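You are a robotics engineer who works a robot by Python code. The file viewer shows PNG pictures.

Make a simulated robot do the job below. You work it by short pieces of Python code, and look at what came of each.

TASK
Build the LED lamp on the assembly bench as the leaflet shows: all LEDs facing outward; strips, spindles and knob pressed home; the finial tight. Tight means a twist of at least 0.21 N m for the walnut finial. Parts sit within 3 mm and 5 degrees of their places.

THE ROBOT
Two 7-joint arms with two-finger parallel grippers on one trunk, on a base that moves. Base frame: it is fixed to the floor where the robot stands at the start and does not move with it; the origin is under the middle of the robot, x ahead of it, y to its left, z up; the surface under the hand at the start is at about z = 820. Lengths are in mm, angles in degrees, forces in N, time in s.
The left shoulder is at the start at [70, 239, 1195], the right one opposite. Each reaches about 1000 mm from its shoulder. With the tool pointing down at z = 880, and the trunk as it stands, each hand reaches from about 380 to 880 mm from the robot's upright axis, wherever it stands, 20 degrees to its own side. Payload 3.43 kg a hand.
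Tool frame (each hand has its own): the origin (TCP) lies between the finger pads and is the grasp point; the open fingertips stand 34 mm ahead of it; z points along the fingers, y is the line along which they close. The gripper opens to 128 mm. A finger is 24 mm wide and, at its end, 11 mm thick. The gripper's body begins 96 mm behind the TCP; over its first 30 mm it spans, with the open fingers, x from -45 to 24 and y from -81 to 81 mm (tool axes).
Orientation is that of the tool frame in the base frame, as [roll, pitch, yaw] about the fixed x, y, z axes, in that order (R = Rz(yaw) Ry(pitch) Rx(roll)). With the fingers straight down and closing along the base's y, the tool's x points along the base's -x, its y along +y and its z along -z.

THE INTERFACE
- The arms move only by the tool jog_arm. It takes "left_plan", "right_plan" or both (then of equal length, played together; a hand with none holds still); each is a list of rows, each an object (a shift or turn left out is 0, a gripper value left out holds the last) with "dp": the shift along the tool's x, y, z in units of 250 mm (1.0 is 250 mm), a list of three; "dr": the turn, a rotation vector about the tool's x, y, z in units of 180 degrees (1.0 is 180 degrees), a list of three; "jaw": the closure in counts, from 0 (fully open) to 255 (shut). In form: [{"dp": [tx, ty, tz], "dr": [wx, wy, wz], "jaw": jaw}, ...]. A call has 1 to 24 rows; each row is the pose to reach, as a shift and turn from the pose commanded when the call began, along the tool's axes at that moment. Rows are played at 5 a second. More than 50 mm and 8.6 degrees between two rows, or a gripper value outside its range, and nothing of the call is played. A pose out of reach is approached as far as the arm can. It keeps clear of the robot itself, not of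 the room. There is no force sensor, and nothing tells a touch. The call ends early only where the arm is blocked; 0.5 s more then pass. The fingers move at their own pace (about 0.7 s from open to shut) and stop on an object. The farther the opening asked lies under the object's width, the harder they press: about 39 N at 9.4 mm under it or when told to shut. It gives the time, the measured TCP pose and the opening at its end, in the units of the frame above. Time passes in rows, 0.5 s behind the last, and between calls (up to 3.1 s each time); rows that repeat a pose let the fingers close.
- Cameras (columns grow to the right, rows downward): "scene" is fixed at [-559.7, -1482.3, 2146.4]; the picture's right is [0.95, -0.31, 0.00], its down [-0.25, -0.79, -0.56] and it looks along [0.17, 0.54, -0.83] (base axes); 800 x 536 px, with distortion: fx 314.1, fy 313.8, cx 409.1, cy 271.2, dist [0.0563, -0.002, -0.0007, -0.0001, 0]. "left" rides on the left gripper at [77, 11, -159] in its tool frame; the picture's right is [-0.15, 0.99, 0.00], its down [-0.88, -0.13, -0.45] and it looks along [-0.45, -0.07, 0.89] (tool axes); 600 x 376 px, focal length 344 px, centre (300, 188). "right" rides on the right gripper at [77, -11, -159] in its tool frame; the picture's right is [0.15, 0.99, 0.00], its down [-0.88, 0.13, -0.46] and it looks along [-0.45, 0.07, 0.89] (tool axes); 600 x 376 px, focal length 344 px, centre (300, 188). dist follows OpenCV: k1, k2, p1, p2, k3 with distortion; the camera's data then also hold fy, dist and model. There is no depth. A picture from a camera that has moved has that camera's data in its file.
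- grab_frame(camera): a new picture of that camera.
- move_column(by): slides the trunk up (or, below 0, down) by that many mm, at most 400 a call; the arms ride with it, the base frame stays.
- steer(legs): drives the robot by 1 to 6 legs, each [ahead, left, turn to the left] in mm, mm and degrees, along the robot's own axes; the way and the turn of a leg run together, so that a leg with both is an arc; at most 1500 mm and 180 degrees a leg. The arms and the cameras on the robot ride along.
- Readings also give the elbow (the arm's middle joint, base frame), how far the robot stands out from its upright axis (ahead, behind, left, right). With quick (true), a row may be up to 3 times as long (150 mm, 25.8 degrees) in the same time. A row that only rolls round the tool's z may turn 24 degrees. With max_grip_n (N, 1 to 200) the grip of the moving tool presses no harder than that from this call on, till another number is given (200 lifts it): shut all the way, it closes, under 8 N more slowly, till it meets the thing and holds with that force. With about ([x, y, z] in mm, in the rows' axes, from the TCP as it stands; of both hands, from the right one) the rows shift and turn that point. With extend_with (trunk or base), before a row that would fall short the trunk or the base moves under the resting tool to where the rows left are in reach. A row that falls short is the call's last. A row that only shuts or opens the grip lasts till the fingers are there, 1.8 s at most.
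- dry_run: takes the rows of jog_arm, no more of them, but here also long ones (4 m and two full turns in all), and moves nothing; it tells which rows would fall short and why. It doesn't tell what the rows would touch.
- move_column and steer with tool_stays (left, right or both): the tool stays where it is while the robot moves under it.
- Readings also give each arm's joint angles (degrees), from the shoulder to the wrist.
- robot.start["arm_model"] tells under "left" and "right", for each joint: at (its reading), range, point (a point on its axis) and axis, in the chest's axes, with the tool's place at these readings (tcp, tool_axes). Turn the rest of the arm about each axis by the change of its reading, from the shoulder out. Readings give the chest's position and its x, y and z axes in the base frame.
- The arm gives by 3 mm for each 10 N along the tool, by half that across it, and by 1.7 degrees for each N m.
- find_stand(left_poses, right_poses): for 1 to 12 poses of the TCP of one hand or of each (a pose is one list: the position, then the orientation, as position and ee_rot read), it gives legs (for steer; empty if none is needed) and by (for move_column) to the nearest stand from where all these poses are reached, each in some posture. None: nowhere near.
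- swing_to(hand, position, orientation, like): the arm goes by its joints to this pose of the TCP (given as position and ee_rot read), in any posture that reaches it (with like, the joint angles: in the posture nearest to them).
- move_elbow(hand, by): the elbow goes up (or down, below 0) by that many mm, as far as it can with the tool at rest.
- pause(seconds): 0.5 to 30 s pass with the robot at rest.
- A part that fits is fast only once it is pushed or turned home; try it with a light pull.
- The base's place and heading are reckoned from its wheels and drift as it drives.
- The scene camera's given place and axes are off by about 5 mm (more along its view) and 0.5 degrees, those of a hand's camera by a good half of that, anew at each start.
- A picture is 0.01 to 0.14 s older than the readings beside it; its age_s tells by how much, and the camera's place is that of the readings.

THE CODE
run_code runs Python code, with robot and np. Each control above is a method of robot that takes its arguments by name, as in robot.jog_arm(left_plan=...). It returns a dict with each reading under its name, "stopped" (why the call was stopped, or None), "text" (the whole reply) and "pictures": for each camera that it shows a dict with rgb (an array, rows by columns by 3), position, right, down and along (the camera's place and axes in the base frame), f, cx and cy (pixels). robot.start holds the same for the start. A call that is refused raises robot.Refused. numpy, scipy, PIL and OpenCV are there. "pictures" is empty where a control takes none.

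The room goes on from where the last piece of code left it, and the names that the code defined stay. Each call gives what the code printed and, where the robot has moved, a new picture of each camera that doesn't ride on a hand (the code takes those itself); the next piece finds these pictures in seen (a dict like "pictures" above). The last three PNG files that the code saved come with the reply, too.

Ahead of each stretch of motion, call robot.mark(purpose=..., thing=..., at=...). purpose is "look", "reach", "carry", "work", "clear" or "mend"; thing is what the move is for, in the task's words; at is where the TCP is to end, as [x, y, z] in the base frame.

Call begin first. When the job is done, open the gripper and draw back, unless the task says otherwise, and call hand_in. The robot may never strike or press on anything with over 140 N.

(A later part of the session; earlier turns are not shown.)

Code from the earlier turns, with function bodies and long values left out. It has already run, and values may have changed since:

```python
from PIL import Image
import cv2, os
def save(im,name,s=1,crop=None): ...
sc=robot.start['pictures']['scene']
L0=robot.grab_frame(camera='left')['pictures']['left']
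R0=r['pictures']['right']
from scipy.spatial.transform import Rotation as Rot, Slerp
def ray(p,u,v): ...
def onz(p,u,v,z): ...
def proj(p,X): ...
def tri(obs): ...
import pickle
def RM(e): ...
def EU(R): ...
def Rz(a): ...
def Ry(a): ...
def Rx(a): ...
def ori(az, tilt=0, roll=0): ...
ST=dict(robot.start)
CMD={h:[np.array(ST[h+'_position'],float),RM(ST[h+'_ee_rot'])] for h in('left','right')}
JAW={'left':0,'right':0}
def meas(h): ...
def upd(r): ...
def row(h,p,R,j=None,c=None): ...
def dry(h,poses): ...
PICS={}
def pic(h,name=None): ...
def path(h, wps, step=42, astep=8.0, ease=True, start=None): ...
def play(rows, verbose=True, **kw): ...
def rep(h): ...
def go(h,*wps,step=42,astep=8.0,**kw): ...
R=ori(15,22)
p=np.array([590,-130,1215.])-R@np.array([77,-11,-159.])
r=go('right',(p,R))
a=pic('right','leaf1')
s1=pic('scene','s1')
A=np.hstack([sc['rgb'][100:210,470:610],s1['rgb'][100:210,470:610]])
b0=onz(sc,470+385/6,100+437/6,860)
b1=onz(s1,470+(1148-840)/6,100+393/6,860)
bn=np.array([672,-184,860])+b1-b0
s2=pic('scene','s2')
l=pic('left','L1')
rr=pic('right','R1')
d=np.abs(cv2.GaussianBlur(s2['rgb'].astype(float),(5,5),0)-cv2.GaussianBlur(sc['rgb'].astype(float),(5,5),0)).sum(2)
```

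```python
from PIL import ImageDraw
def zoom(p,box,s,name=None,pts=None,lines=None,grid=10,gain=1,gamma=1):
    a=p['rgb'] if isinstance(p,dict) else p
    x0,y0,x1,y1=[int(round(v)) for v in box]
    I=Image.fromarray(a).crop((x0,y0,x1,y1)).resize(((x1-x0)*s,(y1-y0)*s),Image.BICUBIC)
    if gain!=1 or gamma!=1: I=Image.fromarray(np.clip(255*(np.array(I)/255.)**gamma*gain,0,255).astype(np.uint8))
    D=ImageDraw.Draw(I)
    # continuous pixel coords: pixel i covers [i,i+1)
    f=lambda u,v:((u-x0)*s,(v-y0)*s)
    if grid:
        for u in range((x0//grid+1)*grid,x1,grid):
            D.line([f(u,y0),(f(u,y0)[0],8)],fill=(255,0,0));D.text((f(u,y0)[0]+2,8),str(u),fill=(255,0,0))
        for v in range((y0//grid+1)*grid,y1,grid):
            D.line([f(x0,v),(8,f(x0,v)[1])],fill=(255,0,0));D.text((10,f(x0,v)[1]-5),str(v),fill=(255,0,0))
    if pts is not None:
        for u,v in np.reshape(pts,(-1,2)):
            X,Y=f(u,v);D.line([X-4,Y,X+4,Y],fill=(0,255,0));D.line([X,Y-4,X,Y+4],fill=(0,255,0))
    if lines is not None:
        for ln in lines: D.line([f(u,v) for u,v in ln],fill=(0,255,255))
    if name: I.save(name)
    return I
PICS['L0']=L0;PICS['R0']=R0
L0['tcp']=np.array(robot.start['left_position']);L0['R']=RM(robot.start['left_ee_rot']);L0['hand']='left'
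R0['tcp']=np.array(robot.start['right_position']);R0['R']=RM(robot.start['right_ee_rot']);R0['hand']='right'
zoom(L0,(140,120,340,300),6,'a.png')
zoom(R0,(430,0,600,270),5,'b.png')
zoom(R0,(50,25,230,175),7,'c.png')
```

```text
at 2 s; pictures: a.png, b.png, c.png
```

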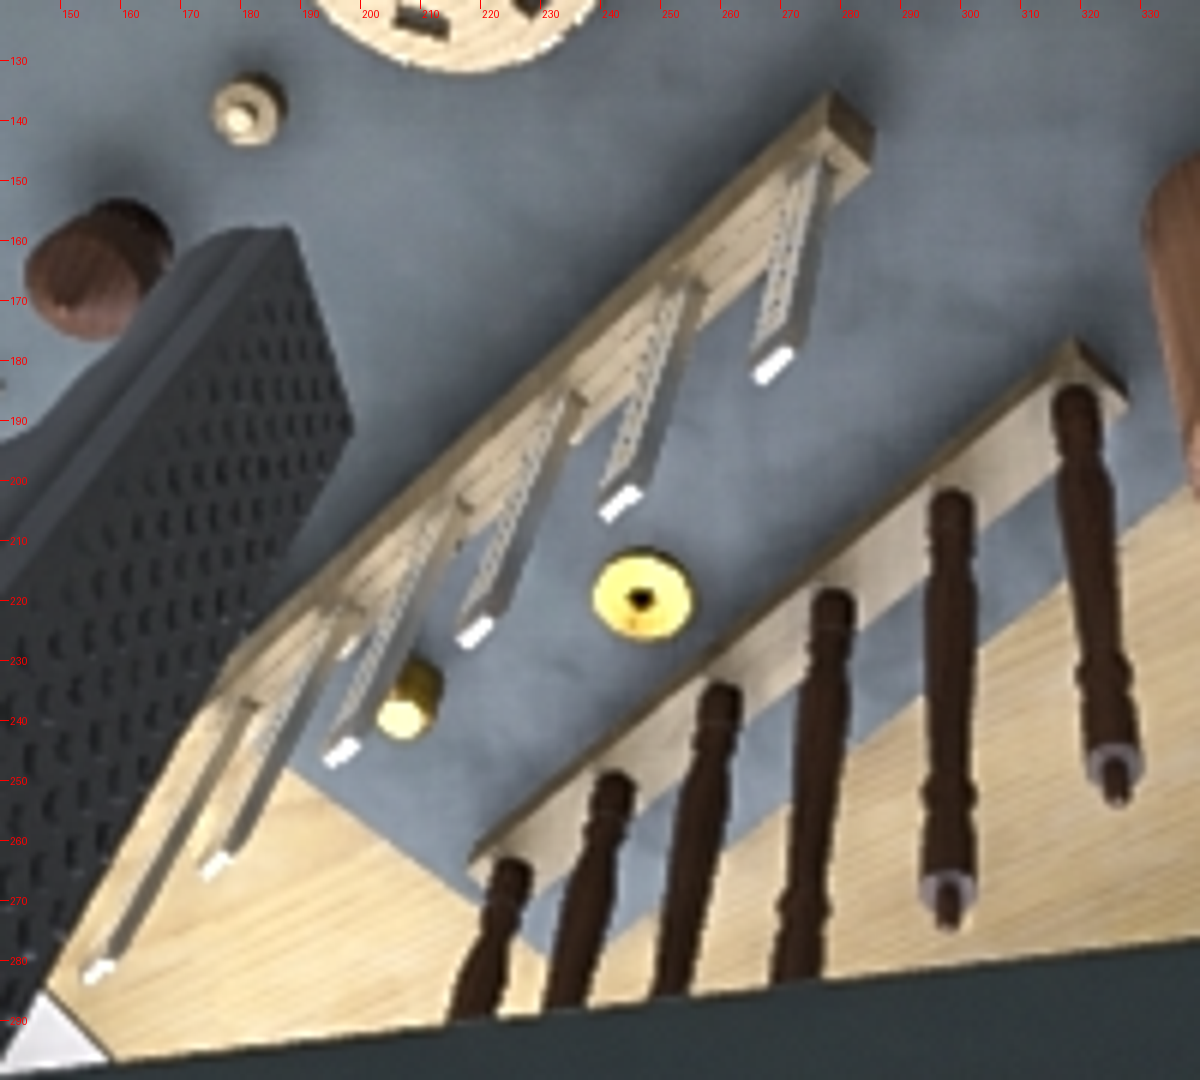

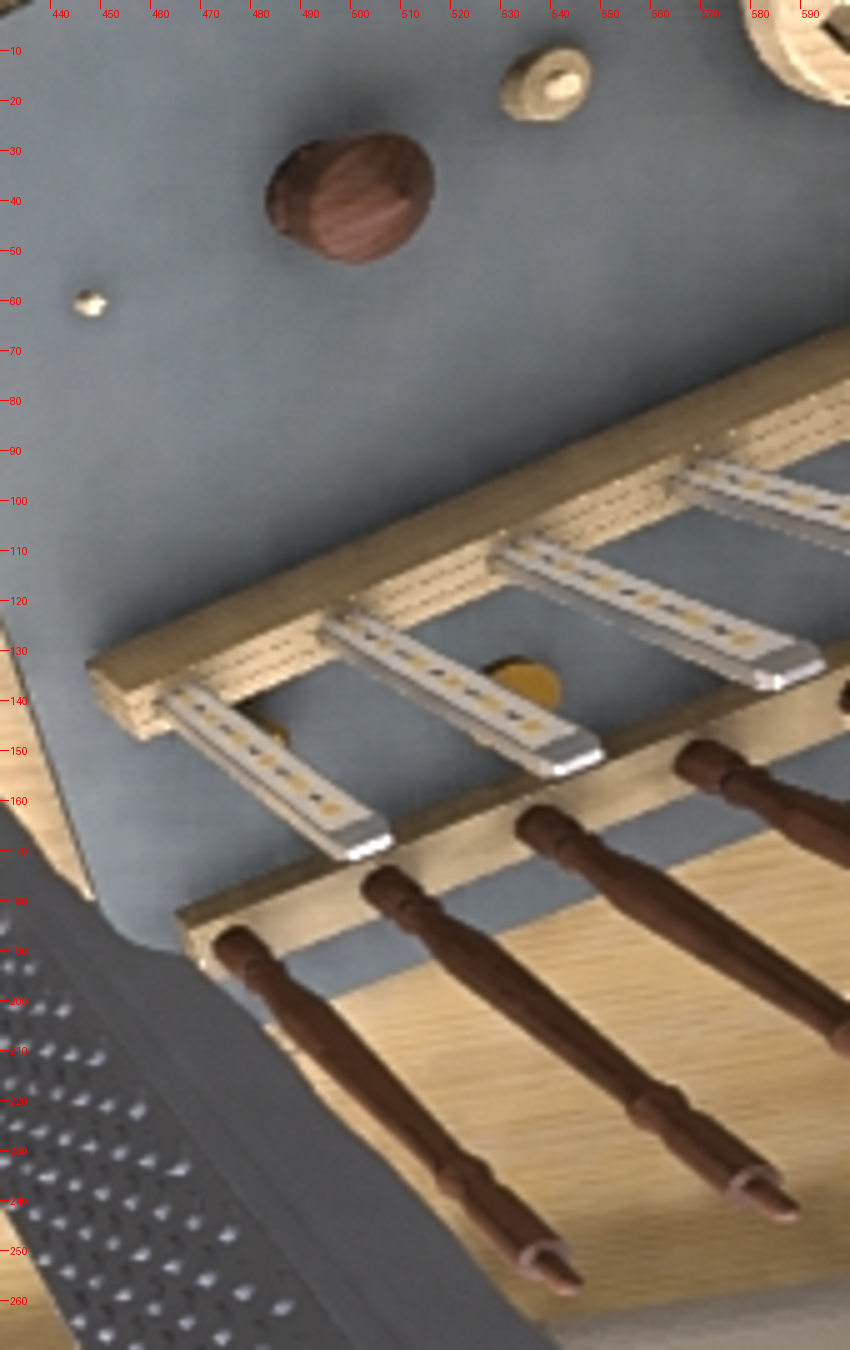

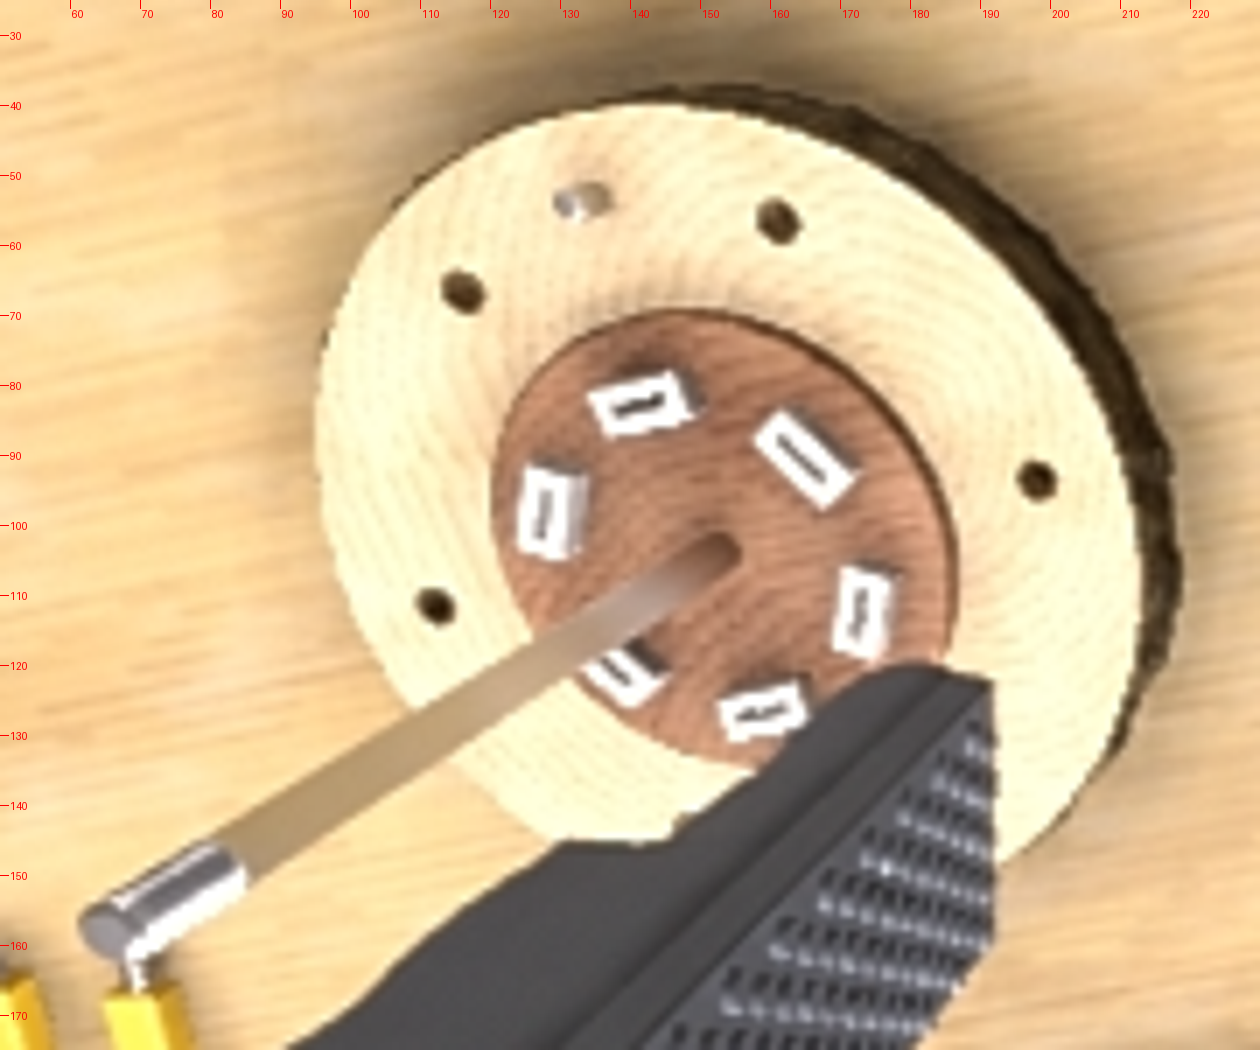

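```python
def zl(x,y): return (140+x/6,120+y/6)
def zr(x,y): return (430+x/5,y/5)
F={'strip1top':((98,969),(369,848)),'strip2top':((216,866),(578,763)),'strip3top':((342,751),(787,675)),'peg2top':((238,119),(563,84)),'finialtip':((65,305),(403,197)),
'strip1bot':((243,712),(183,697)),'strip2bot':((340,612),(345,624)),'sp1bot':((511,872),(234,942)),'sp2bot':((614,786),(383,884)),'sp3bot':((719,697),(540,822)),'washer':((642,597),(523,690))}
for n,(a,b) in F.items():
    X,e=tri([(L0,*zl(*a)),(R0,*zr(*b))]);print(n,X,np.round(e,1))
for z in(960,965,970):
  print([onz(L0,*zl(*a),z) for a in[(98,969),(216,866),(342,751),(475,632),(620,502),(773,365)]])
print([onz(L0,*zl(*a),838) for a in[(511,872),(614,786),(719,697),(831,603),(951,505),(1075,402)]])
for z in (1010,1020,1030,1040): print(z,onz(L0,*zl(1117,797),z),onz(L0,*zl(947,922),z),onz(R0,*zr(572,1284),z))
for z in (825,830,835,840,845): print('knob',z,onz(L0,*zl(400,718),z),onz(L0,*zl(418,680),z),onz(L0,*zl(642,597),z))
print('edge',onz(L0,0,94,820),onz(L0,135,0,820))
zb=lambda x,y:(50+x/7,25+y/7)
for z in (850,855):
  H=np.array([onz(R0,*zb(*a),z) for a in[(1037,480),(777,222),(463,292),(436,606)]]);print(H,np.linalg.norm(np.diff(H,axis=0),axis=1),(H[0]+H[3])/2)
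print([onz(R0,*zb(*a),866) for a in[(640,404),(804,459),(861,612),(763,711),(544,513)]])
print(onz(R0,*zb(716,552),860),onz(R0,*zb(595,198),852))
```

```text
strip1top [660.9 241.7 962.9] [1.2 1.2]
strip2top [635.  278.1 963.5] [1.5 1.5]
strip3top [609.8 314.  962. ] [1.3 1.3]
peg2top [501.  286.7 845.7] [1.4 1.4]
finialtip [531.7 243.  874.1] [1.8 1.8]
strip1bot [660.6 243.5 861.8] [1.7 1.7]
strip2bot [633.8 279.  861.9] [1.1 1.1]
sp1bot [737.8 296.5 845.9] [1.6 1.6]
sp2bot [712.2 333.5 845.5] [1.2 1.2]
sp3bot [685.6 370.  846.6] [1. 1.]
washer [651.6 353.2 839.6] [3.3 3.3]
[array([664.7, 239.7, 960. ]), array([639.4, 276.1, 960. ]), array([612.6, 313.2, 960. ]), array([586.7, 349.7, 960. ]), array([560.1, 387. , 960. ]), array([534. , 423.8, 960. ])]
[array([660.6, 243. , 965. ]), array([635.6, 279. , 965. ]), array([609.2, 315.5, 965. ]), array([583.6, 351.5, 965. ]), array([557.4, 388.3, 965. ]), array([531.7, 424.6, 965. ])]
[array([656.5, 246.4, 970. ]), array([631.8, 281.8, 970. ]), array([605.8, 317.9, 970. ]), array([580.6, 353.4, 970. ]), array([554.8, 389.7, 970. ]), array([529.3, 425.5, 970. ])]
[array([746. , 293.5, 838. ]), array([719.1, 331.3, 838. ]), array([692.5, 368. , 838. ]), array([665.8, 405.3, 838. ]), array([639.4, 443.2, 838. ]), array([613. , 480.5, 838. ])]
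1010 [ 610.5  480.4 1010. ] [ 636.2  443.7 1010. ] [ 737.1  295.8 1010. ]
1020 [ 602.7  480.6 1020. ] [ 627.6  445.  1020. ] [ 730.5  285.8 1020. ]
1030 [ 594.9  480.8 1030. ] [ 619.   446.4 1030. ] [ 724.   275.9 1030. ]
1040 [ 587.2  481.  1040. ] [ 610.5  447.7 1040. ] [ 717.4  266.  1040. ]
knob 825 [695.  269.9 825. ] [682.6 278.7 825. ] [664.  349.9 825. ]
knob 830 [691.7 272.1 830. ] [679.4 280.8 830. ] [661.  351.2 830. ]
knob 835 [688.4 274.2 835. ] [676.2 282.9 835. ] [658.  352.6 835. ]
knob 840 [685.1 276.4 840. ] [673.1 284.9 840. ] [655.  353.9 840. ]
knob 845 [681.8 278.5 845. ] [669.9 287.  845. ] [652.  355.3 845. ]
edge [404.5  38.8 820. ] [317.9 276.5 820. ]
[[ 653.3 -127.4  850. ]
 [ 613.7 -174.6  850. ]
 [ 634.4 -232.2  850. ]
 [ 694.8 -242.9  850. ]] [61.7 61.1 61.4] [ 674.1 -185.1  850. ]
[[ 652.1 -126.1  855. ]
 [ 612.9 -172.8  855. ]
 [ 633.4 -229.7  855. ]
 [ 693.1 -240.3  855. ]] [61.  60.5 60.7] [ 672.6 -183.2  855. ]
[array([ 646.2, -194.5,  866. ]), array([ 651.7, -165.4,  866. ]), array([ 678.9, -155.7,  866. ]), array([ 701.1, -174.7,  866. ]), array([ 668.7, -213.3,  866. ])]
[ 673.2 -184.5  860. ] [ 614.  -206.2  852. ]
at 2 s; pictures: none, as the robot has not moved
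```

```python
def oriU(head,pitchdown):
    # near-horizontal tool pointing along 'head', camera on top
    return ori(head+180,-(90-pitchdown))
for head in (60,75,90):
    R=oriU(head,5);d=np.array([np.cos(np.radians(head)),np.sin(np.radians(head)),0])
    cam=np.array([632,-96,1085.])-330*d;p=cam-R@np.array([77,-11,-159.])
    print(head,p,R[:,0],R[:,2])
    w=[((690,-200,1140),ori(-40,0)),((640,-260,1120),oriU(head,55)),(p,R)]
    print(dry('right',w))
print(dry('left',[((680,277,1080),ori(35.4)),((680,277,866),ori(35.4)),((680,277,1080),ori(35.4)),((575,-118,1100),ori(35)),((575,-118,900),ori(35))]))
pl,Rl=meas('left')
box=lambda x0,x1,y0,y1,z: [proj(s2,pl+Rl@np.array(v)) for v in[(x0,y0,z),(x1,y0,z),(x1,y1,z),(x0,y1,z),(x0,y0,z)]]
zoom(s2,(445,10,495,90),12,'a.png',lines=[box(-45,24,-81,81,-96),box(-45,24,-81,81,-126)],pts=[proj(s2,pl),proj(s2,pl+Rl@np.array([77,11,-159]))])
```

```text
60 [ 552.4 -255.9  994.4] [0.  0.1 1. ] [ 0.5  0.9 -0.1]
every row is in reach
75 [ 596.5 -271.1  994.4] [0.  0.1 1. ] [ 0.3  1.  -0.1]
every row is in reach
90 [ 643.  -274.3  994.4] [0.  0.1 1. ] [ 0.   1.  -0.1]
every row is in reach
left hand would fall short: row 2, 3, 4, 5 (row 2: joint 1, 2 at its end (1 is at the shoulder); short by 93.0 mm and 0.0 degrees; another posture of the arm reaches the last pose; with extend_with the robot looks for a place from which the rows are in reach)
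at 2 s; pictures: scene, a.png
```

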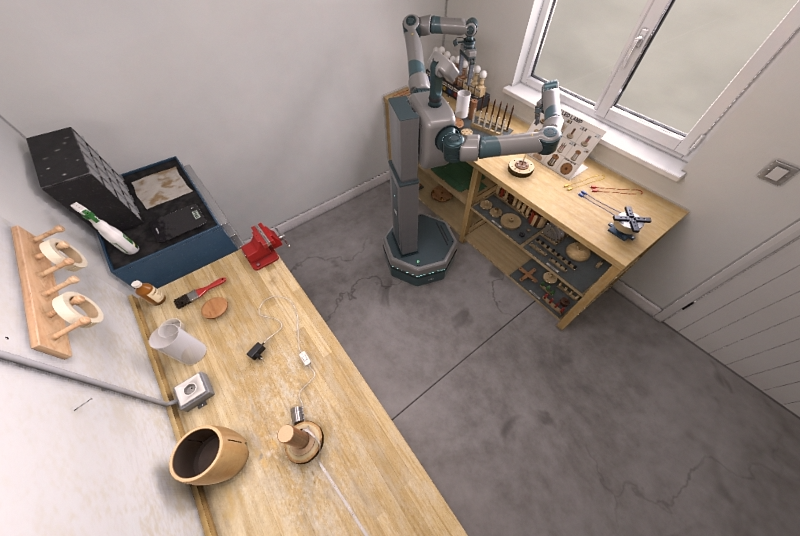

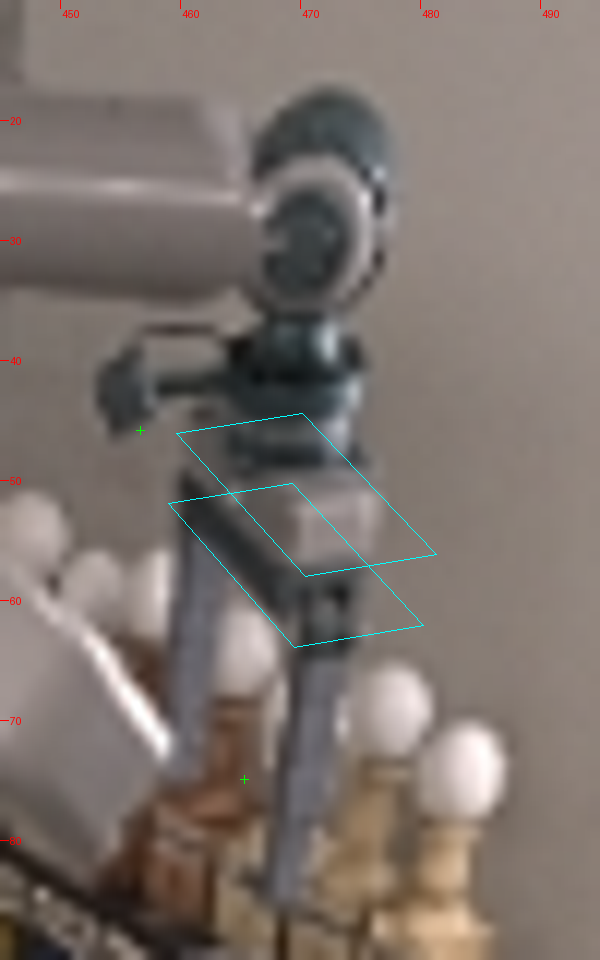

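```python
from scipy.optimize import least_squares
AM=robot.start['arm_model']
def fk(h,q,chest=None,allpts=False):
    m=AM[h];T=np.eye(4);pts=[]
    for i in range(7):
        a=np.array(m['axis'][i]);a/=np.linalg.norm(a);p=np.array(m['point'][i])
        pts.append(T[:3,:3]@p+T[:3,3])
        Ri=Rot.from_rotvec(a*np.radians(q[i]-m['at'][i])).as_matrix()
        Ti=np.eye(4);Ti[:3,:3]=Ri;Ti[:3,3]=p-Ri@p;T=T@Ti
    C=np.array(ST['chest axes']).T;c=np.array(ST['chest position']) if chest is None else np.array(chest)
    p=C@(T[:3,:3]@np.array(m['tcp'])+T[:3,3])+c
    R=C@T[:3,:3]@np.array(m['tool_axes']).T
    if allpts: return p,R,[C@x+c for x in pts]
    return p,R
def ik(h,p,R,q0,w=0.02,chest=None,qref=None):
    rg=np.array(AM[h]['range']);q0=np.clip(q0,rg[:,0]+1,rg[:,1]-1);qref=q0 if qref is None else np.array(qref)
    def f(q):
        P,Q=fk(h,q,chest);return np.r_[P-p,5*np.degrees(Rot.from_matrix(Q@R.T).as_rotvec()),w*(q-qref)]
    s=least_squares(f,q0,bounds=(rg[:,0],rg[:,1]))
    return s.x,np.linalg.norm(s.fun[:6])
for h in('left','right'): print(fk(h,ST[h+'_joint angles'])[0],ST[h+'_position'])
for q0 in ([90,25,80,90,100,-90,120],[90,25,80,90,-80,90,-60],[60,40,60,90,100,-90,60]):
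  print('seed',q0)
  for p,R in [((680,277,1080),ori(35.4)),((680,277,866),ori(35.4)),((575,-118,1100),ori(35)),((575,-118,900),ori(35)),((632,-96,1100),ori(-60)),((632,-96,1100),ori(90)),((526,607,1000),ori(35)),((405,479,870),ori(35))]:
    q,e=ik('left',np.array(p,float),R,np.array(q0,float));print(p,q,round(e,1),fk('left',q,allpts=True)[2][3])
print()
for head in (60,75,90):
    R=oriU(head,5);d=np.array([np.cos(np.radians(head)),np.sin(np.radians(head)),0])
    cam=np.array([632,-96,1085.])-330*d;p=cam-R@np.array([77,-11,-159.])
    q,e=ik('right',p,R,np.array([80,40,-82,92,-20,86,-60.]));print(head,q,e,fk('right',q,allpts=True)[2][3])
```

```text
[ 436.6  472.1 1169.6] [440.3, 473.9, 1166.3]
[ 710.7  -89.4 1100.1] [714.6, -87.9, 1096.7]
seed [90, 25, 80, 90, 100, -90, 120]
(680, 277, 1080) [  84.7   35.7  -60.9   82.1   81.5 -115.    78.9] 0.0 [ 435.   465.1 1178.1]
(680, 277, 866) [  52.5   26.8  -35.3   83.3   48.9 -115.    65.9] 0.0 [396.8 415.2 979.2]
(575, -118, 1100) [  88.3   -3.9  -64.2   79.3   83.  -115.   116.2] 0.0 [ 496.1  180.2 1197.4]
(575, -118, 900) [  62.    -5.3  -59.3   82.6   54.5 -115.   106.9] 0.0 [ 452.5  171.4 1011. ]
(632, -96, 1100) [  88.5   -3.7  -62.6   69.3   78.1 -115.     9.9] 0.0 [ 496.3  182.2 1199.9]
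(632, -96, 1100) [  88.5   -3.7  -62.6   69.3   78.1 -115.   159.9] 0.0 [ 496.3  182.2 1199.9]
(526, 607, 1000) [  47.3   68.2  -23.8   90.8   74.3 -115.    45.3] 0.0 [ 216.5  631.5 1101.8]
(405, 479, 870) [   4.2   58.1    5.2  124.5   67.4 -115.    64.2] 0.0 [119.3 604.  975.2]
seed [90, 25, 80, 90, -80, 90, -60]
(680, 277, 1080) [  84.7   35.7  -60.9   82.2  -98.5  115.  -101.1] 0.0 [ 435.   465.2 1178. ]
(680, 277, 866) [  52.5   26.9  -35.3   83.4 -131.1  115.  -114.1] 0.0 [396.7 415.3 979.1]
(575, -118, 1100) [ 88.3  -3.9 -64.2  79.3 -97.  115.  -63.8] 0.0 [ 496.1  180.3 1197.3]
(575, -118, 900) [  61.9   -5.2  -59.3   82.7 -125.5  115.   -73.1] 0.0 [ 452.4  171.5 1010.9]
(632, -96, 1100) [  88.5   -3.6  -62.6   69.3 -101.9  115.  -170.1] 0.0 [ 496.3  182.4 1199.8]
(632, -96, 1100) [  88.5   -3.6  -62.6   69.3 -101.9  115.   -20. ] 0.0 [ 496.3  182.4 1199.8]
(526, 607, 1000) [ -43.1  108.2   34.3   90.8  -76.7   79.9 -133.9] 0.0 [ 193.2  639.8 1287.8]
(405, 479, 870) [   4.2   58.1    5.3  124.5 -112.6  115.  -115.8] 0.0 [119.1 604.  975.1]
seed [60, 40, 60, 90, 100, -90, 60]
(680, 277, 1080) [  84.7   35.7  -60.9   82.1   81.5 -115.    78.9] 0.0 [ 435.   465.1 1178.1]
(680, 277, 866) [  52.5   26.8  -35.3   83.3   48.9 -115.    65.9] 0.0 [396.8 415.2 979.2]
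(575, -118, 1100) [  88.3   -3.9  -64.2   79.3   83.  -115.   116.2] 0.0 [ 496.1  180.2 1197.4]
(575, -118, 900) [  62.    -5.3  -59.3   82.6   54.5 -115.   106.9] 0.0 [ 452.5  171.4 1011. ]
(632, -96, 1100) [  88.5   -3.7  -62.6   69.3   78.1 -115.     9.9] 0.0 [ 496.3  182.2 1199.9]
(632, -96, 1100) [  88.5   -3.7  -62.6   69.3   78.1 -115.   159.9] 0.0 [ 496.3  182.2 1199.9]
(526, 607, 1000) [  47.3   68.2  -23.8   90.8   74.3 -115.    45.3] 0.0 [ 216.5  631.5 1101.8]
(405, 479, 870) [   4.2   58.1    5.2  124.5   67.4 -115.    64.2] 0.0 [119.3 604.  975.2]

60 [  33.8   74.7  -54.3  117.    -5.4   20.8 -108. ] 0.027913039669105858 [ 163.3 -646.5 1090.4]
75 [  53.8   67.6  -69.6   96.6  -10.7   46.8 -101.3] 0.011499718890790642 [ 231.5 -624.8 1091.4]
90 [ 61.7  54.6 -70.8  72.4 -16.6  73.2 -97.8] 0.005027870227048095 [ 316.1 -571.6 1075. ]
at 2 s; pictures: none, as the robot has not moved
```

```python
def spath(h,wps,step=45,astep=8.2,r=40,start=None,jaw0=None,ramp=True):
    # wps: (p,R,jaw,step) ; rounded corners, gentle start and stop
    p0,R0_=start if start is not None else CMD[h]
    P=[np.array(p0,float)];Rs=[R0_];J=[JAW[h] if jaw0 is None else jaw0];S=[]
    for w in wps:
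        P.append(np.array(w[0],float));Rs.append(w[1] if len(w)>1 and w[1] is not None else Rs[-1])
        J.append(w[2] if len(w)>2 and w[2] is not None else J[-1]);S.append(w[3] if len(w)>3 and w[3] else step)
    n=len(P)-1;L=[np.linalg.norm(P[i+1]-P[i]) for i in range(n)]
    RV=[Rot.from_matrix(Rs[i].T@Rs[i+1]).as_rotvec() for i in range(n)]
    rr=[0]+[min(r,0.45*L[i-1],0.45*L[i]) for i in range(1,n)]+[0]
    M=120;D=[]
    for i in range(n):
        for k in range(0 if i==0 else 1,M+1):
            t=k/M;p=P[i]+t*(P[i+1]-P[i]);s=t*L[i]
            if rr[i]>0 and s<rr[i]:
                u=0.5+0.5*s/rr[i];a=P[i]+(P[i-1]-P[i])/L[i-1]*rr[i];b=P[i]+(P[i+1]-P[i])/L[i]*rr[i];p=(1-u)**2*a+2*u*(1-u)*P[i]+u*u*b
            elif rr[i+1]>0 and L[i]-s<rr[i+1]:
                q=rr[i+1];u=0.5-0.5*(L[i]-s)/q;a=P[i+1]+(P[i]-P[i+1])/L[i]*q;b=P[i+1]+(P[i+2]-P[i+1])/L[i+1]*q;p=(1-u)**2*a+2*u*(1-u)*P[i+1]+u*u*b
            D.append((p,i,t))
    c=[0]
    for k in range(1,len(D)):
        i=D[k][1];c.append(c[-1]+max(np.linalg.norm(D[k][0]-D[k-1][0])/S[i],np.degrees(np.linalg.norm(RV[i]))/M/astep,1e-5))
    c=np.array(c);T=c[-1]
    if ramp and T>2:
        N=int(np.ceil(T+1.0));w=np.ones(N);w[0]=0.55;w[-1]=0.45
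    else:
        N=max(1,int(np.ceil(T-1e-6)));w=np.ones(N)
    cs=np.cumsum(w)/w.sum()*T;out=[]
    PP=np.array([d[0] for d in D]);U=np.array([d[1]+d[2] for d in D])
    for x in cs:
        p=np.array([np.interp(x,c,PP[:,k]) for k in range(3)]);u=np.interp(x,c,U);i=min(int(u),n-1);t=u-i
        out.append((p,Rs[i]@Rot.from_rotvec(RV[i]*t).as_matrix(),J[i]+t*(J[i+1]-J[i])))
    return out
def go(h,*wps,step=45,astep=8.2,r=40,**kw):
    return play({h:spath(h,list(wps),step,astep,r)},**kw)
def mark(purpose,thing,at): robot.mark(purpose=purpose,thing=thing,at=[float(v) for v in at])
def J(width): return float(np.clip(255*(1-width/128.),0,255))
ROBS=oriU(80,5);d=np.array([np.cos(np.radians(80)),np.sin(np.radians(80)),0])
POBS=np.array([632,-96,1085.])-330*d-ROBS@np.array([77,-11,-159.]);print(POBS)
Rm=oriU(90,52);pm=np.array([640,-235,1085.])
rows=spath('right',[((700,-180,1125),ori(-35,0)),(pm,Rm)])
for p,R,j in rows:
    tips=[p+R@np.array([0,s*70,34]) for s in(-1,1)]
    print(p,[round(np.linalg.norm(t-np.array([632,-96,min(t[2],1050)]))) for t in tips])
cam=dict(position=pm+Rm@np.array([77,-11,-159.]),right=Rm@np.array([.146,.989,0]),down=Rm@np.array([-.88,.13,-.455]),along=Rm@np.array([-.45,.066,.89]),f=344,cx=300,cy=188)
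print(cam['position'],proj(cam,[[632,-96,860],[632,-96,1050]]))
```

```text
[ 611.9 -273.5  994.4]
[ 712.5  -93.2 1098.7] [124, 110]
[ 710.5 -107.1 1103. ] [124, 106]
[ 708.5 -121.1 1107.2] [125, 104]
[ 706.5 -135.  1111.4] [129, 104]
[ 704.3 -148.9 1115.4] [134, 106]
[ 700.9 -161.9 1117.6] [139, 108]
[ 696.  -174.  1117.9] [143, 110]
[ 691.1 -183.1 1116.7] [143, 113]
[ 685.7 -191.  1114.5] [141, 116]
[ 679.5 -198.4 1111.1] [139, 119]
[ 672.5 -205.2 1106.6] [137, 121]
[ 665.2 -211.9 1101.8] [135, 124]
[ 657.9 -218.6 1096.9] [135, 128]
[ 650.6 -225.3 1092.1] [134, 133]
[ 643.3 -232.  1087.2] [134, 139]
[ 640. -235. 1085.] [134, 142]
[ 629.  -272.2 1257.7] [[289.8 108.1]
 [306.6  -4.8]]
at 2 s; pictures: none, as the robot has not moved
```

```python
mark('clear','lamp base',POBS)
play({'right':rows})
a=pic('right','Rb1');save(a,'a.png',2)
go('right',((POBS[0]+8,POBS[1]+4,1040),oriU(83,18)),(POBS,ROBS))
a=pic('right','Rb2');save(a,'b.png',2)
```

```text
right t 6.6 pos [ 639.  -237.  1085.4] err [-1.  -2.   0.4] rot err [0.2, 0.16, 0.12] grip 128.1 q [88.6, 52.3, -75.5, 90.6, -61.1, 79.0, -51.4]
right t 9.3 pos [ 610.5 -274.8  995.7] err [-1.4 -1.3  1.3] rot err [0.22, 0.09, -0.01] grip 128.1 q [47.0, 62.1, -55.6, 89.8, -21.2, 57.3, -92.8]
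at 9 s; pictures: scene, a.png, b.png
```

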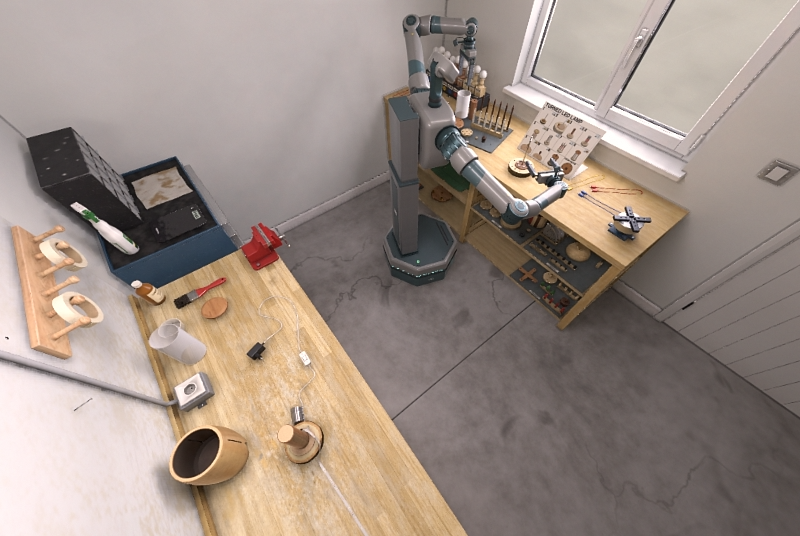

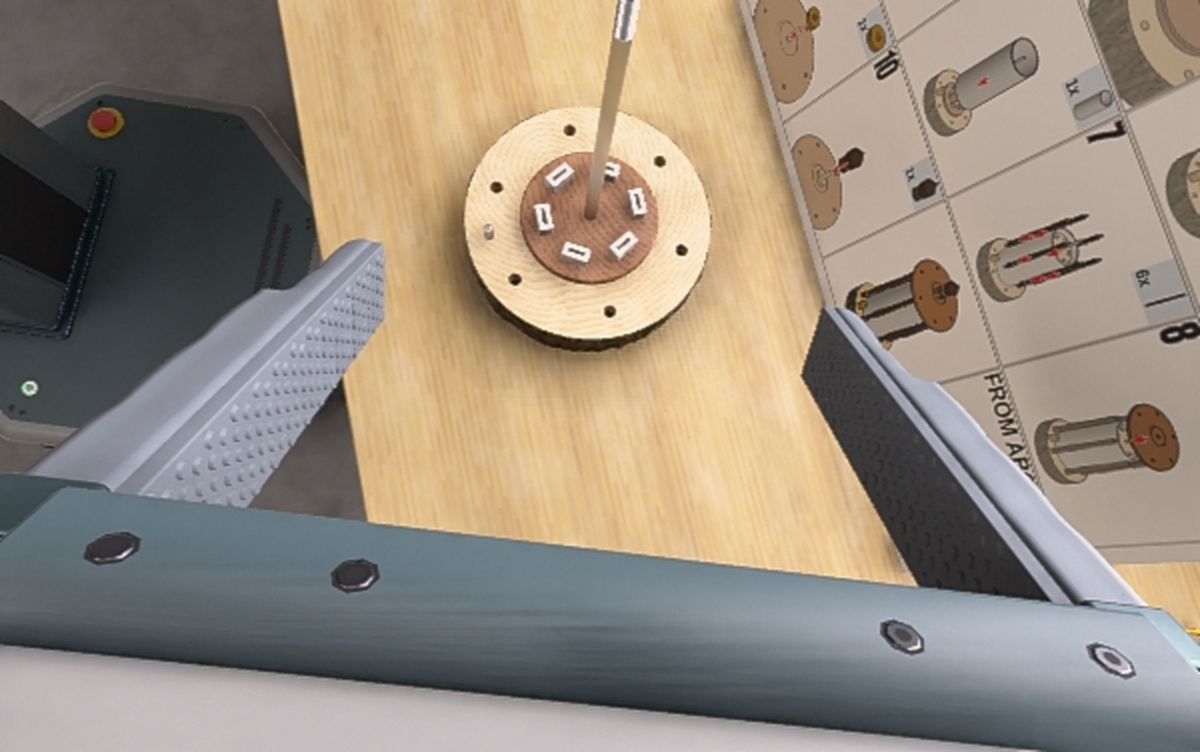

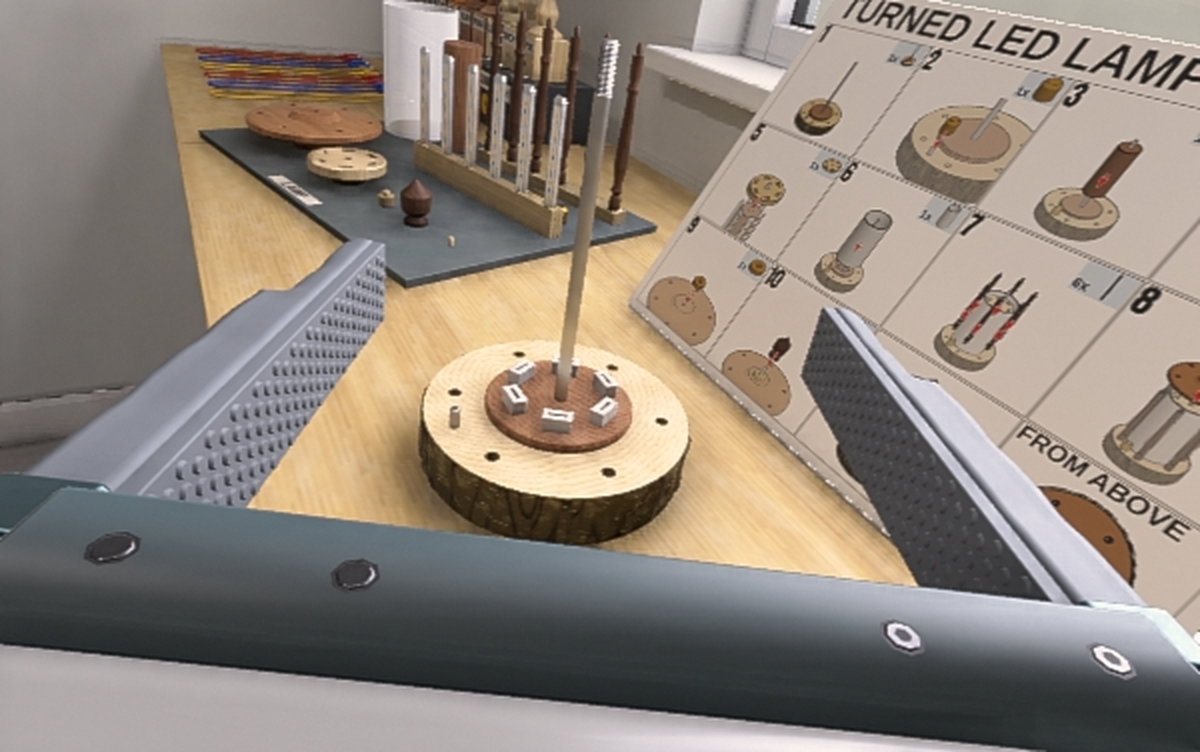

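```python
def avg(h,name=None,n=5):
    ps=[pic(h) for _ in range(n)];p=ps[0];p['rgb']=np.clip(np.mean([q['rgb'].astype(float) for q in ps],0)+.5,0,255).astype(np.uint8)
    if name: PICS[name]=p;pickle.dump(p,open(name+'.pkl','wb'))
    return p
a=avg('right','Rb2')
zoom(a,(110,0,330,130),7,'a.png')
zoom(a,(200,160,355,280),9,'b.png')
zoom(PICS['Rb1'],(225,45,365,185),8,'c.png')
```

```text
at 9 s; pictures: a.png, b.png, c.png
```

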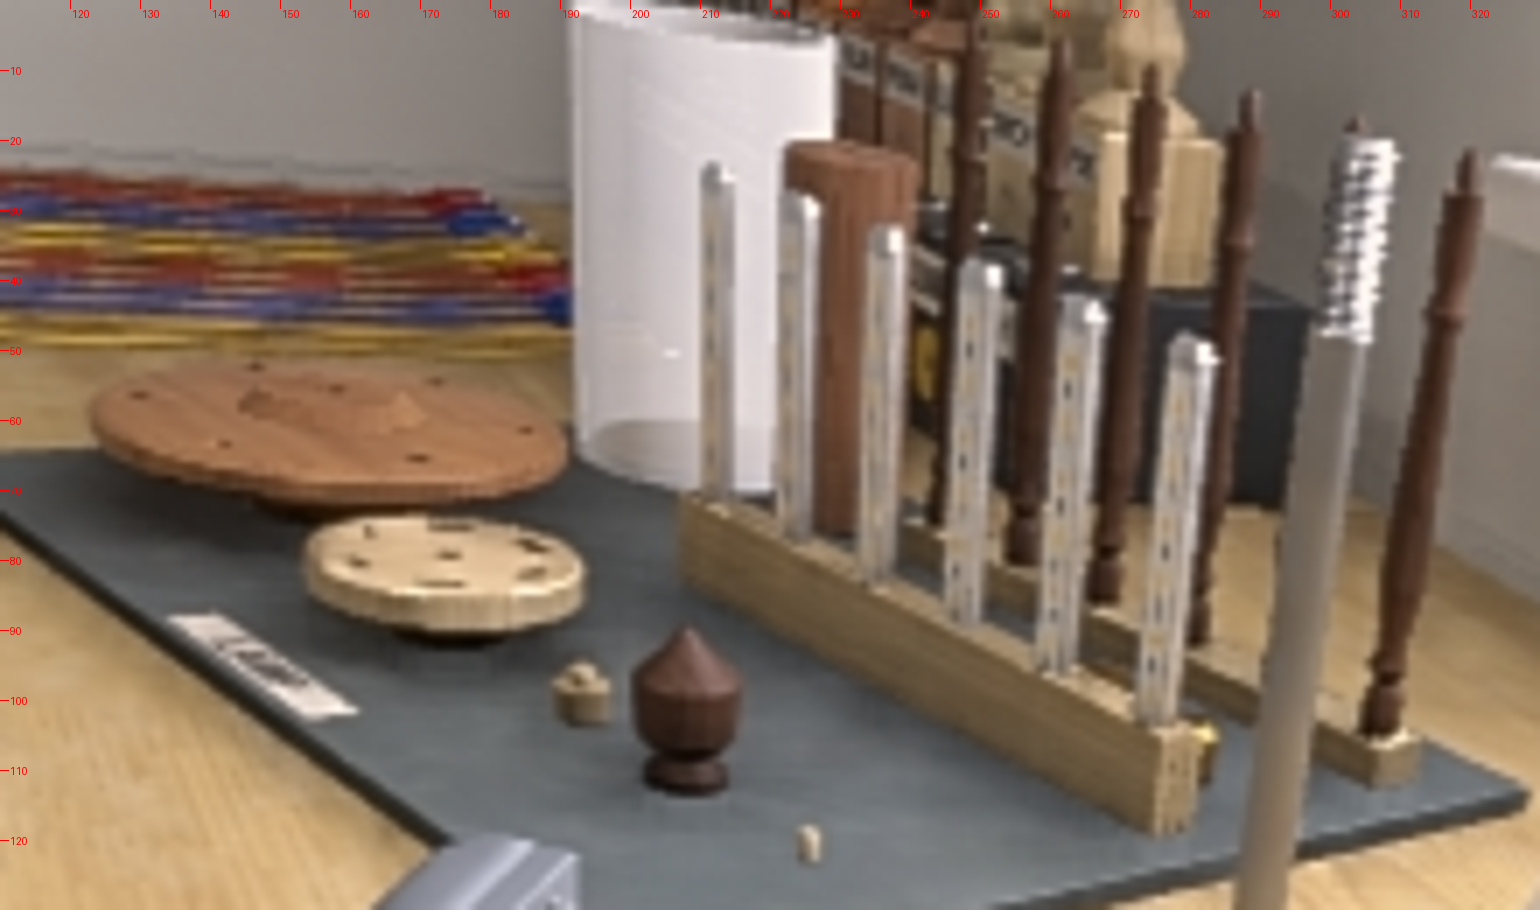

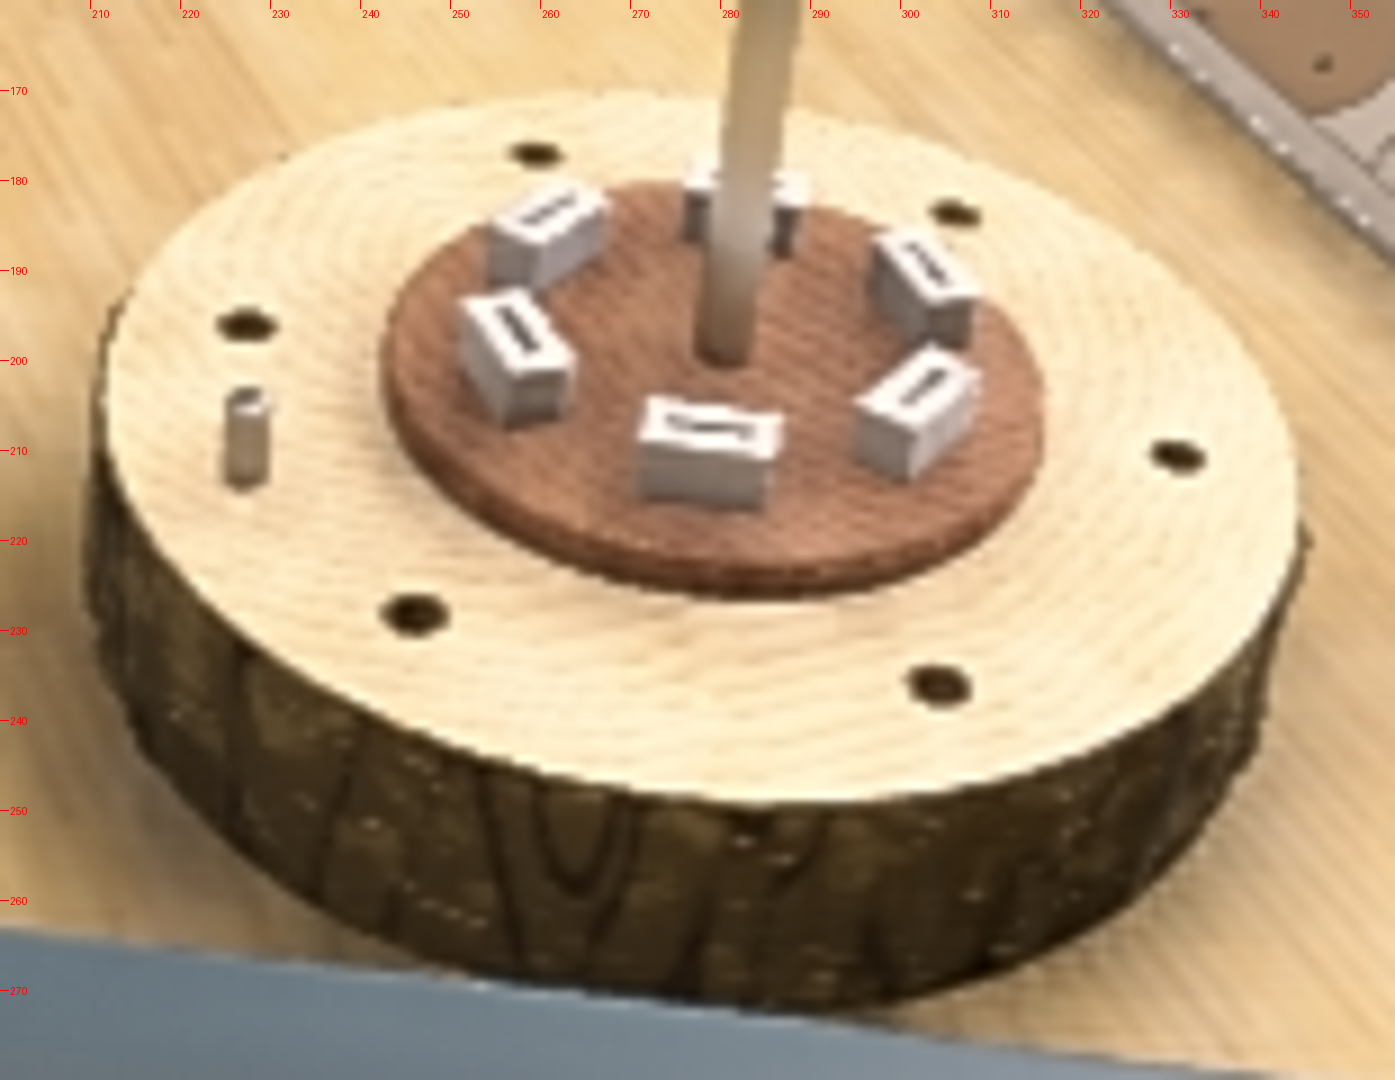

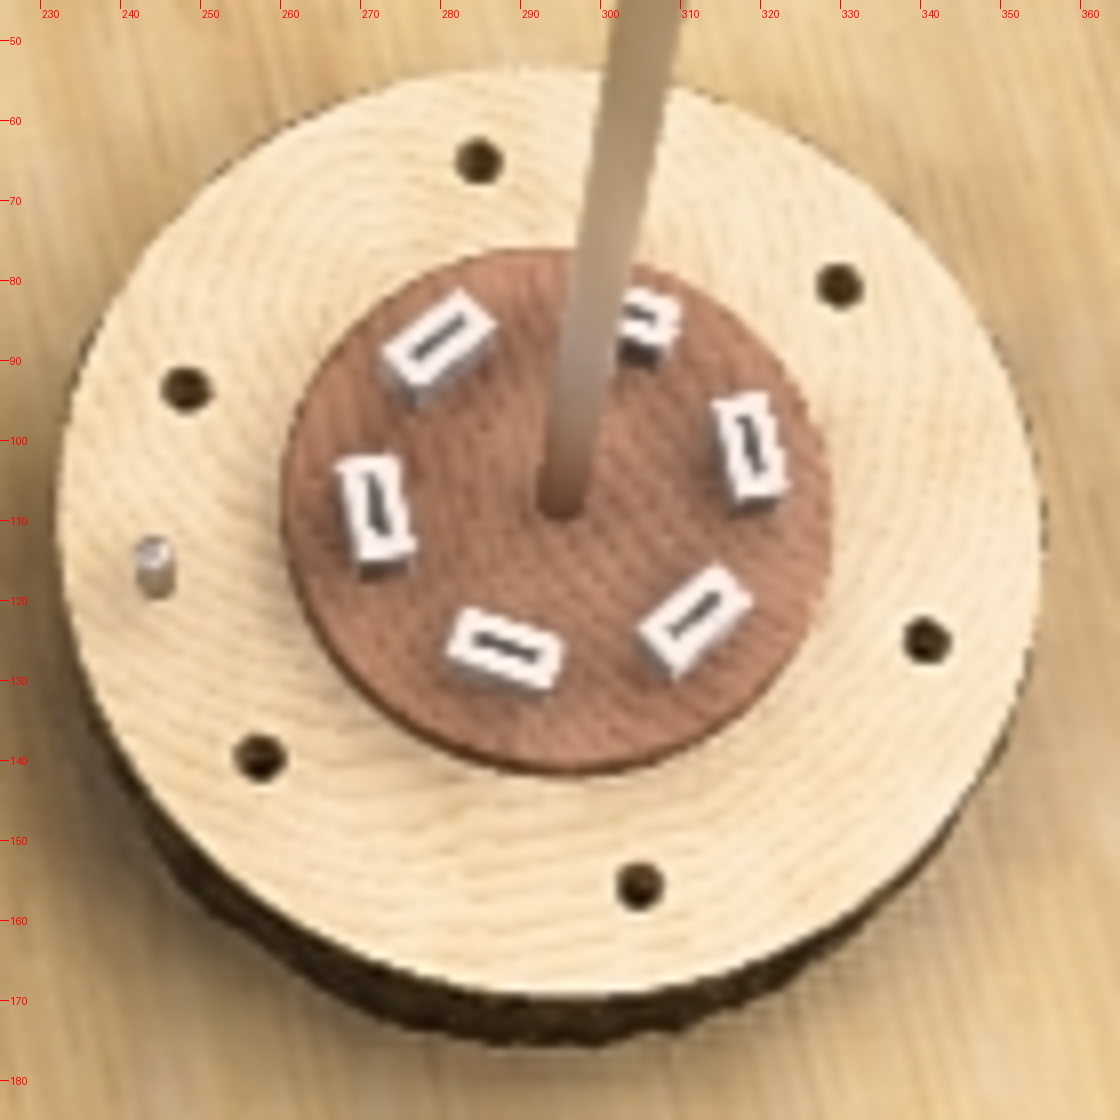

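```python
pk=np.array([676,275,1105.]);Rk=ori(35.4)
ql=np.array(ST['left_joint angles'])
for seed in([95,35,-85,85,95,-95,79],[85,45,-70,85,95,-95,79]):
    q,e=ik('left',pk,Rk,np.array(seed,float));print(q,e)
    for t in np.linspace(0,1,9):
        p,R,pts=fk('left',ql+t*(q-ql),allpts=True);print('  ',p,R[:,2].round(2).tolist(),pts[3])
```

```text
[ 100.5   38.5  -85.    81.5   96.7 -102.5   79.4] 0.0008543503230113318
   [ 435.9  472.1 1170. ] [0.0, 0.0, -1.0] [ 130.5  617.2 1388.9]
   [ 424.9  528.5 1143.1] [0.05, -0.12, -0.99] [  91.   647.6 1324.6]
   [ 429.3  551.9 1097.7] [0.08, -0.25, -0.96] [  84.9  664.  1251.9]
   [ 455.2  541.2 1050. ] [0.07, -0.36, -0.93] [ 112.4  665.6 1185.6]
   [ 498.8  501.4 1015.4] [0.04, -0.44, -0.9] [ 167.6  652.6 1139.3]
   [ 550.2  442.8 1003.2] [-0.02, -0.44, -0.9] [ 239.5  625.8 1122.7]
   [ 599.9  377.8 1015.3] [-0.07, -0.37, -0.93] [ 314.2  586.7 1140.2]
   [ 642.3  318.9 1049.6] [-0.07, -0.22, -0.97] [ 377.6  537.1 1189.8]
   [ 676.  275. 1105.] [0.0, -0.0, -1.0] [ 417.8  479.6 1264.3]
[  94.8   37.7  -75.    81.5   91.3 -108.2   79.8] 0.0019614942737083223
   [ 435.9  472.1 1170. ] [0.0, 0.0, -1.0] [ 130.5  617.2 1388.9]
   [ 425.4  529.8 1145.3] [0.05, -0.11, -0.99] [  92.5  647.6 1324.3]
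   [ 429.   556.3 1101.8] [0.08, -0.22, -0.97] [  86.4  664.  1251.5]
   [ 453.1  550.1 1054.8] [0.07, -0.33, -0.94] [ 112.6  665.6 1184.2]
   [ 495.2  514.9 1019.3] [0.04, -0.4, -0.92] [ 165.9  652.4 1135.1]
   [ 546.7  459.2 1005.3] [-0.01, -0.41, -0.91] [ 236.6  625.3 1113.7]
   [ 598.   393.8 1016.1] [-0.06, -0.35, -0.94] [ 311.9  585.4 1124.7]
   [ 642.1  329.7 1050.1] [-0.06, -0.21, -0.98] [ 378.6  534.7 1167.1]
   [ 676.  275. 1105.] [0.0, -0.0, -1.0] [ 425.1  475.5 1235. ]
at 9 s; pictures: none, as the robot has not moved
```

```python
pk=np.array([676,275,1170.])
q,e=ik('left',pk,Rk,np.array([100,38,-85,82,97,-100,79.]));print(q,e)
mark('reach','knob',[682,279,866])
try:
    r=robot.swing_to(hand='left',position=list(map(float,pk)),orientation=list(map(float,EU(Rk))),like=list(map(float,q)));upd(r)
    CMD['left']=[pk.copy(),Rk.copy()];print(r['text']);rep('left')
    a=avg('left','Lk1');save(a,'a.png',2)
    a=avg('right','Rb3');save(a,'b.png',2)
except robot.Refused as ex: print('refused',ex)
```

```text
[ 106.    36.4  -84.4   76.6   99.5 -107.5   77.7] 0.0014484744670171766
time: 15.9
left_position: [676.1, 276.0, 1169.5]
left_ee_rot: [-179.9, 0.1, -144.8]
left_grip_width: 127.9
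left_joint angles: [105.2, 36.9, -82.3, 78.1, 98.7, -108.7, 78.7]
left_elbow: [419.2, 474.2, 1292.6]
right_position: [610.0, -275.2, 995.3]
right_ee_rot: [-178.1, -85.2, 78.3]
right_grip_width: 128.1
right_joint angles: [47.9, 62.7, -57.2, 90.2, -20.0, 56.8, -93.7]
right_elbow: [245.3, -605.4, 1059.4]
trunk travel left (down, up): [-675.0, 265.0]
robot x, y, heading: [-0.9, 3.0, 0.0]
stands out: [733.0, 299.0, 548.0, 687.0]
chest position: [5.1, -1.4, 1194.8]
chest axes: [[1.0, 0.0, -0.0041], [0.0, 1.0, 0.0007], [0.0041, -0.0007, 1.0]]
left t 15.9 pos [ 676.1  276.  1169.5] err [ 0.1  1.  -0.5] rot err [-0.02, -0.14, -0.2] grip 127.9 q [105.2, 36.9, -82.3, 78.1, 98.7, -108.7, 78.7]
at 16 s; pictures: scene, a.png, b.png
```

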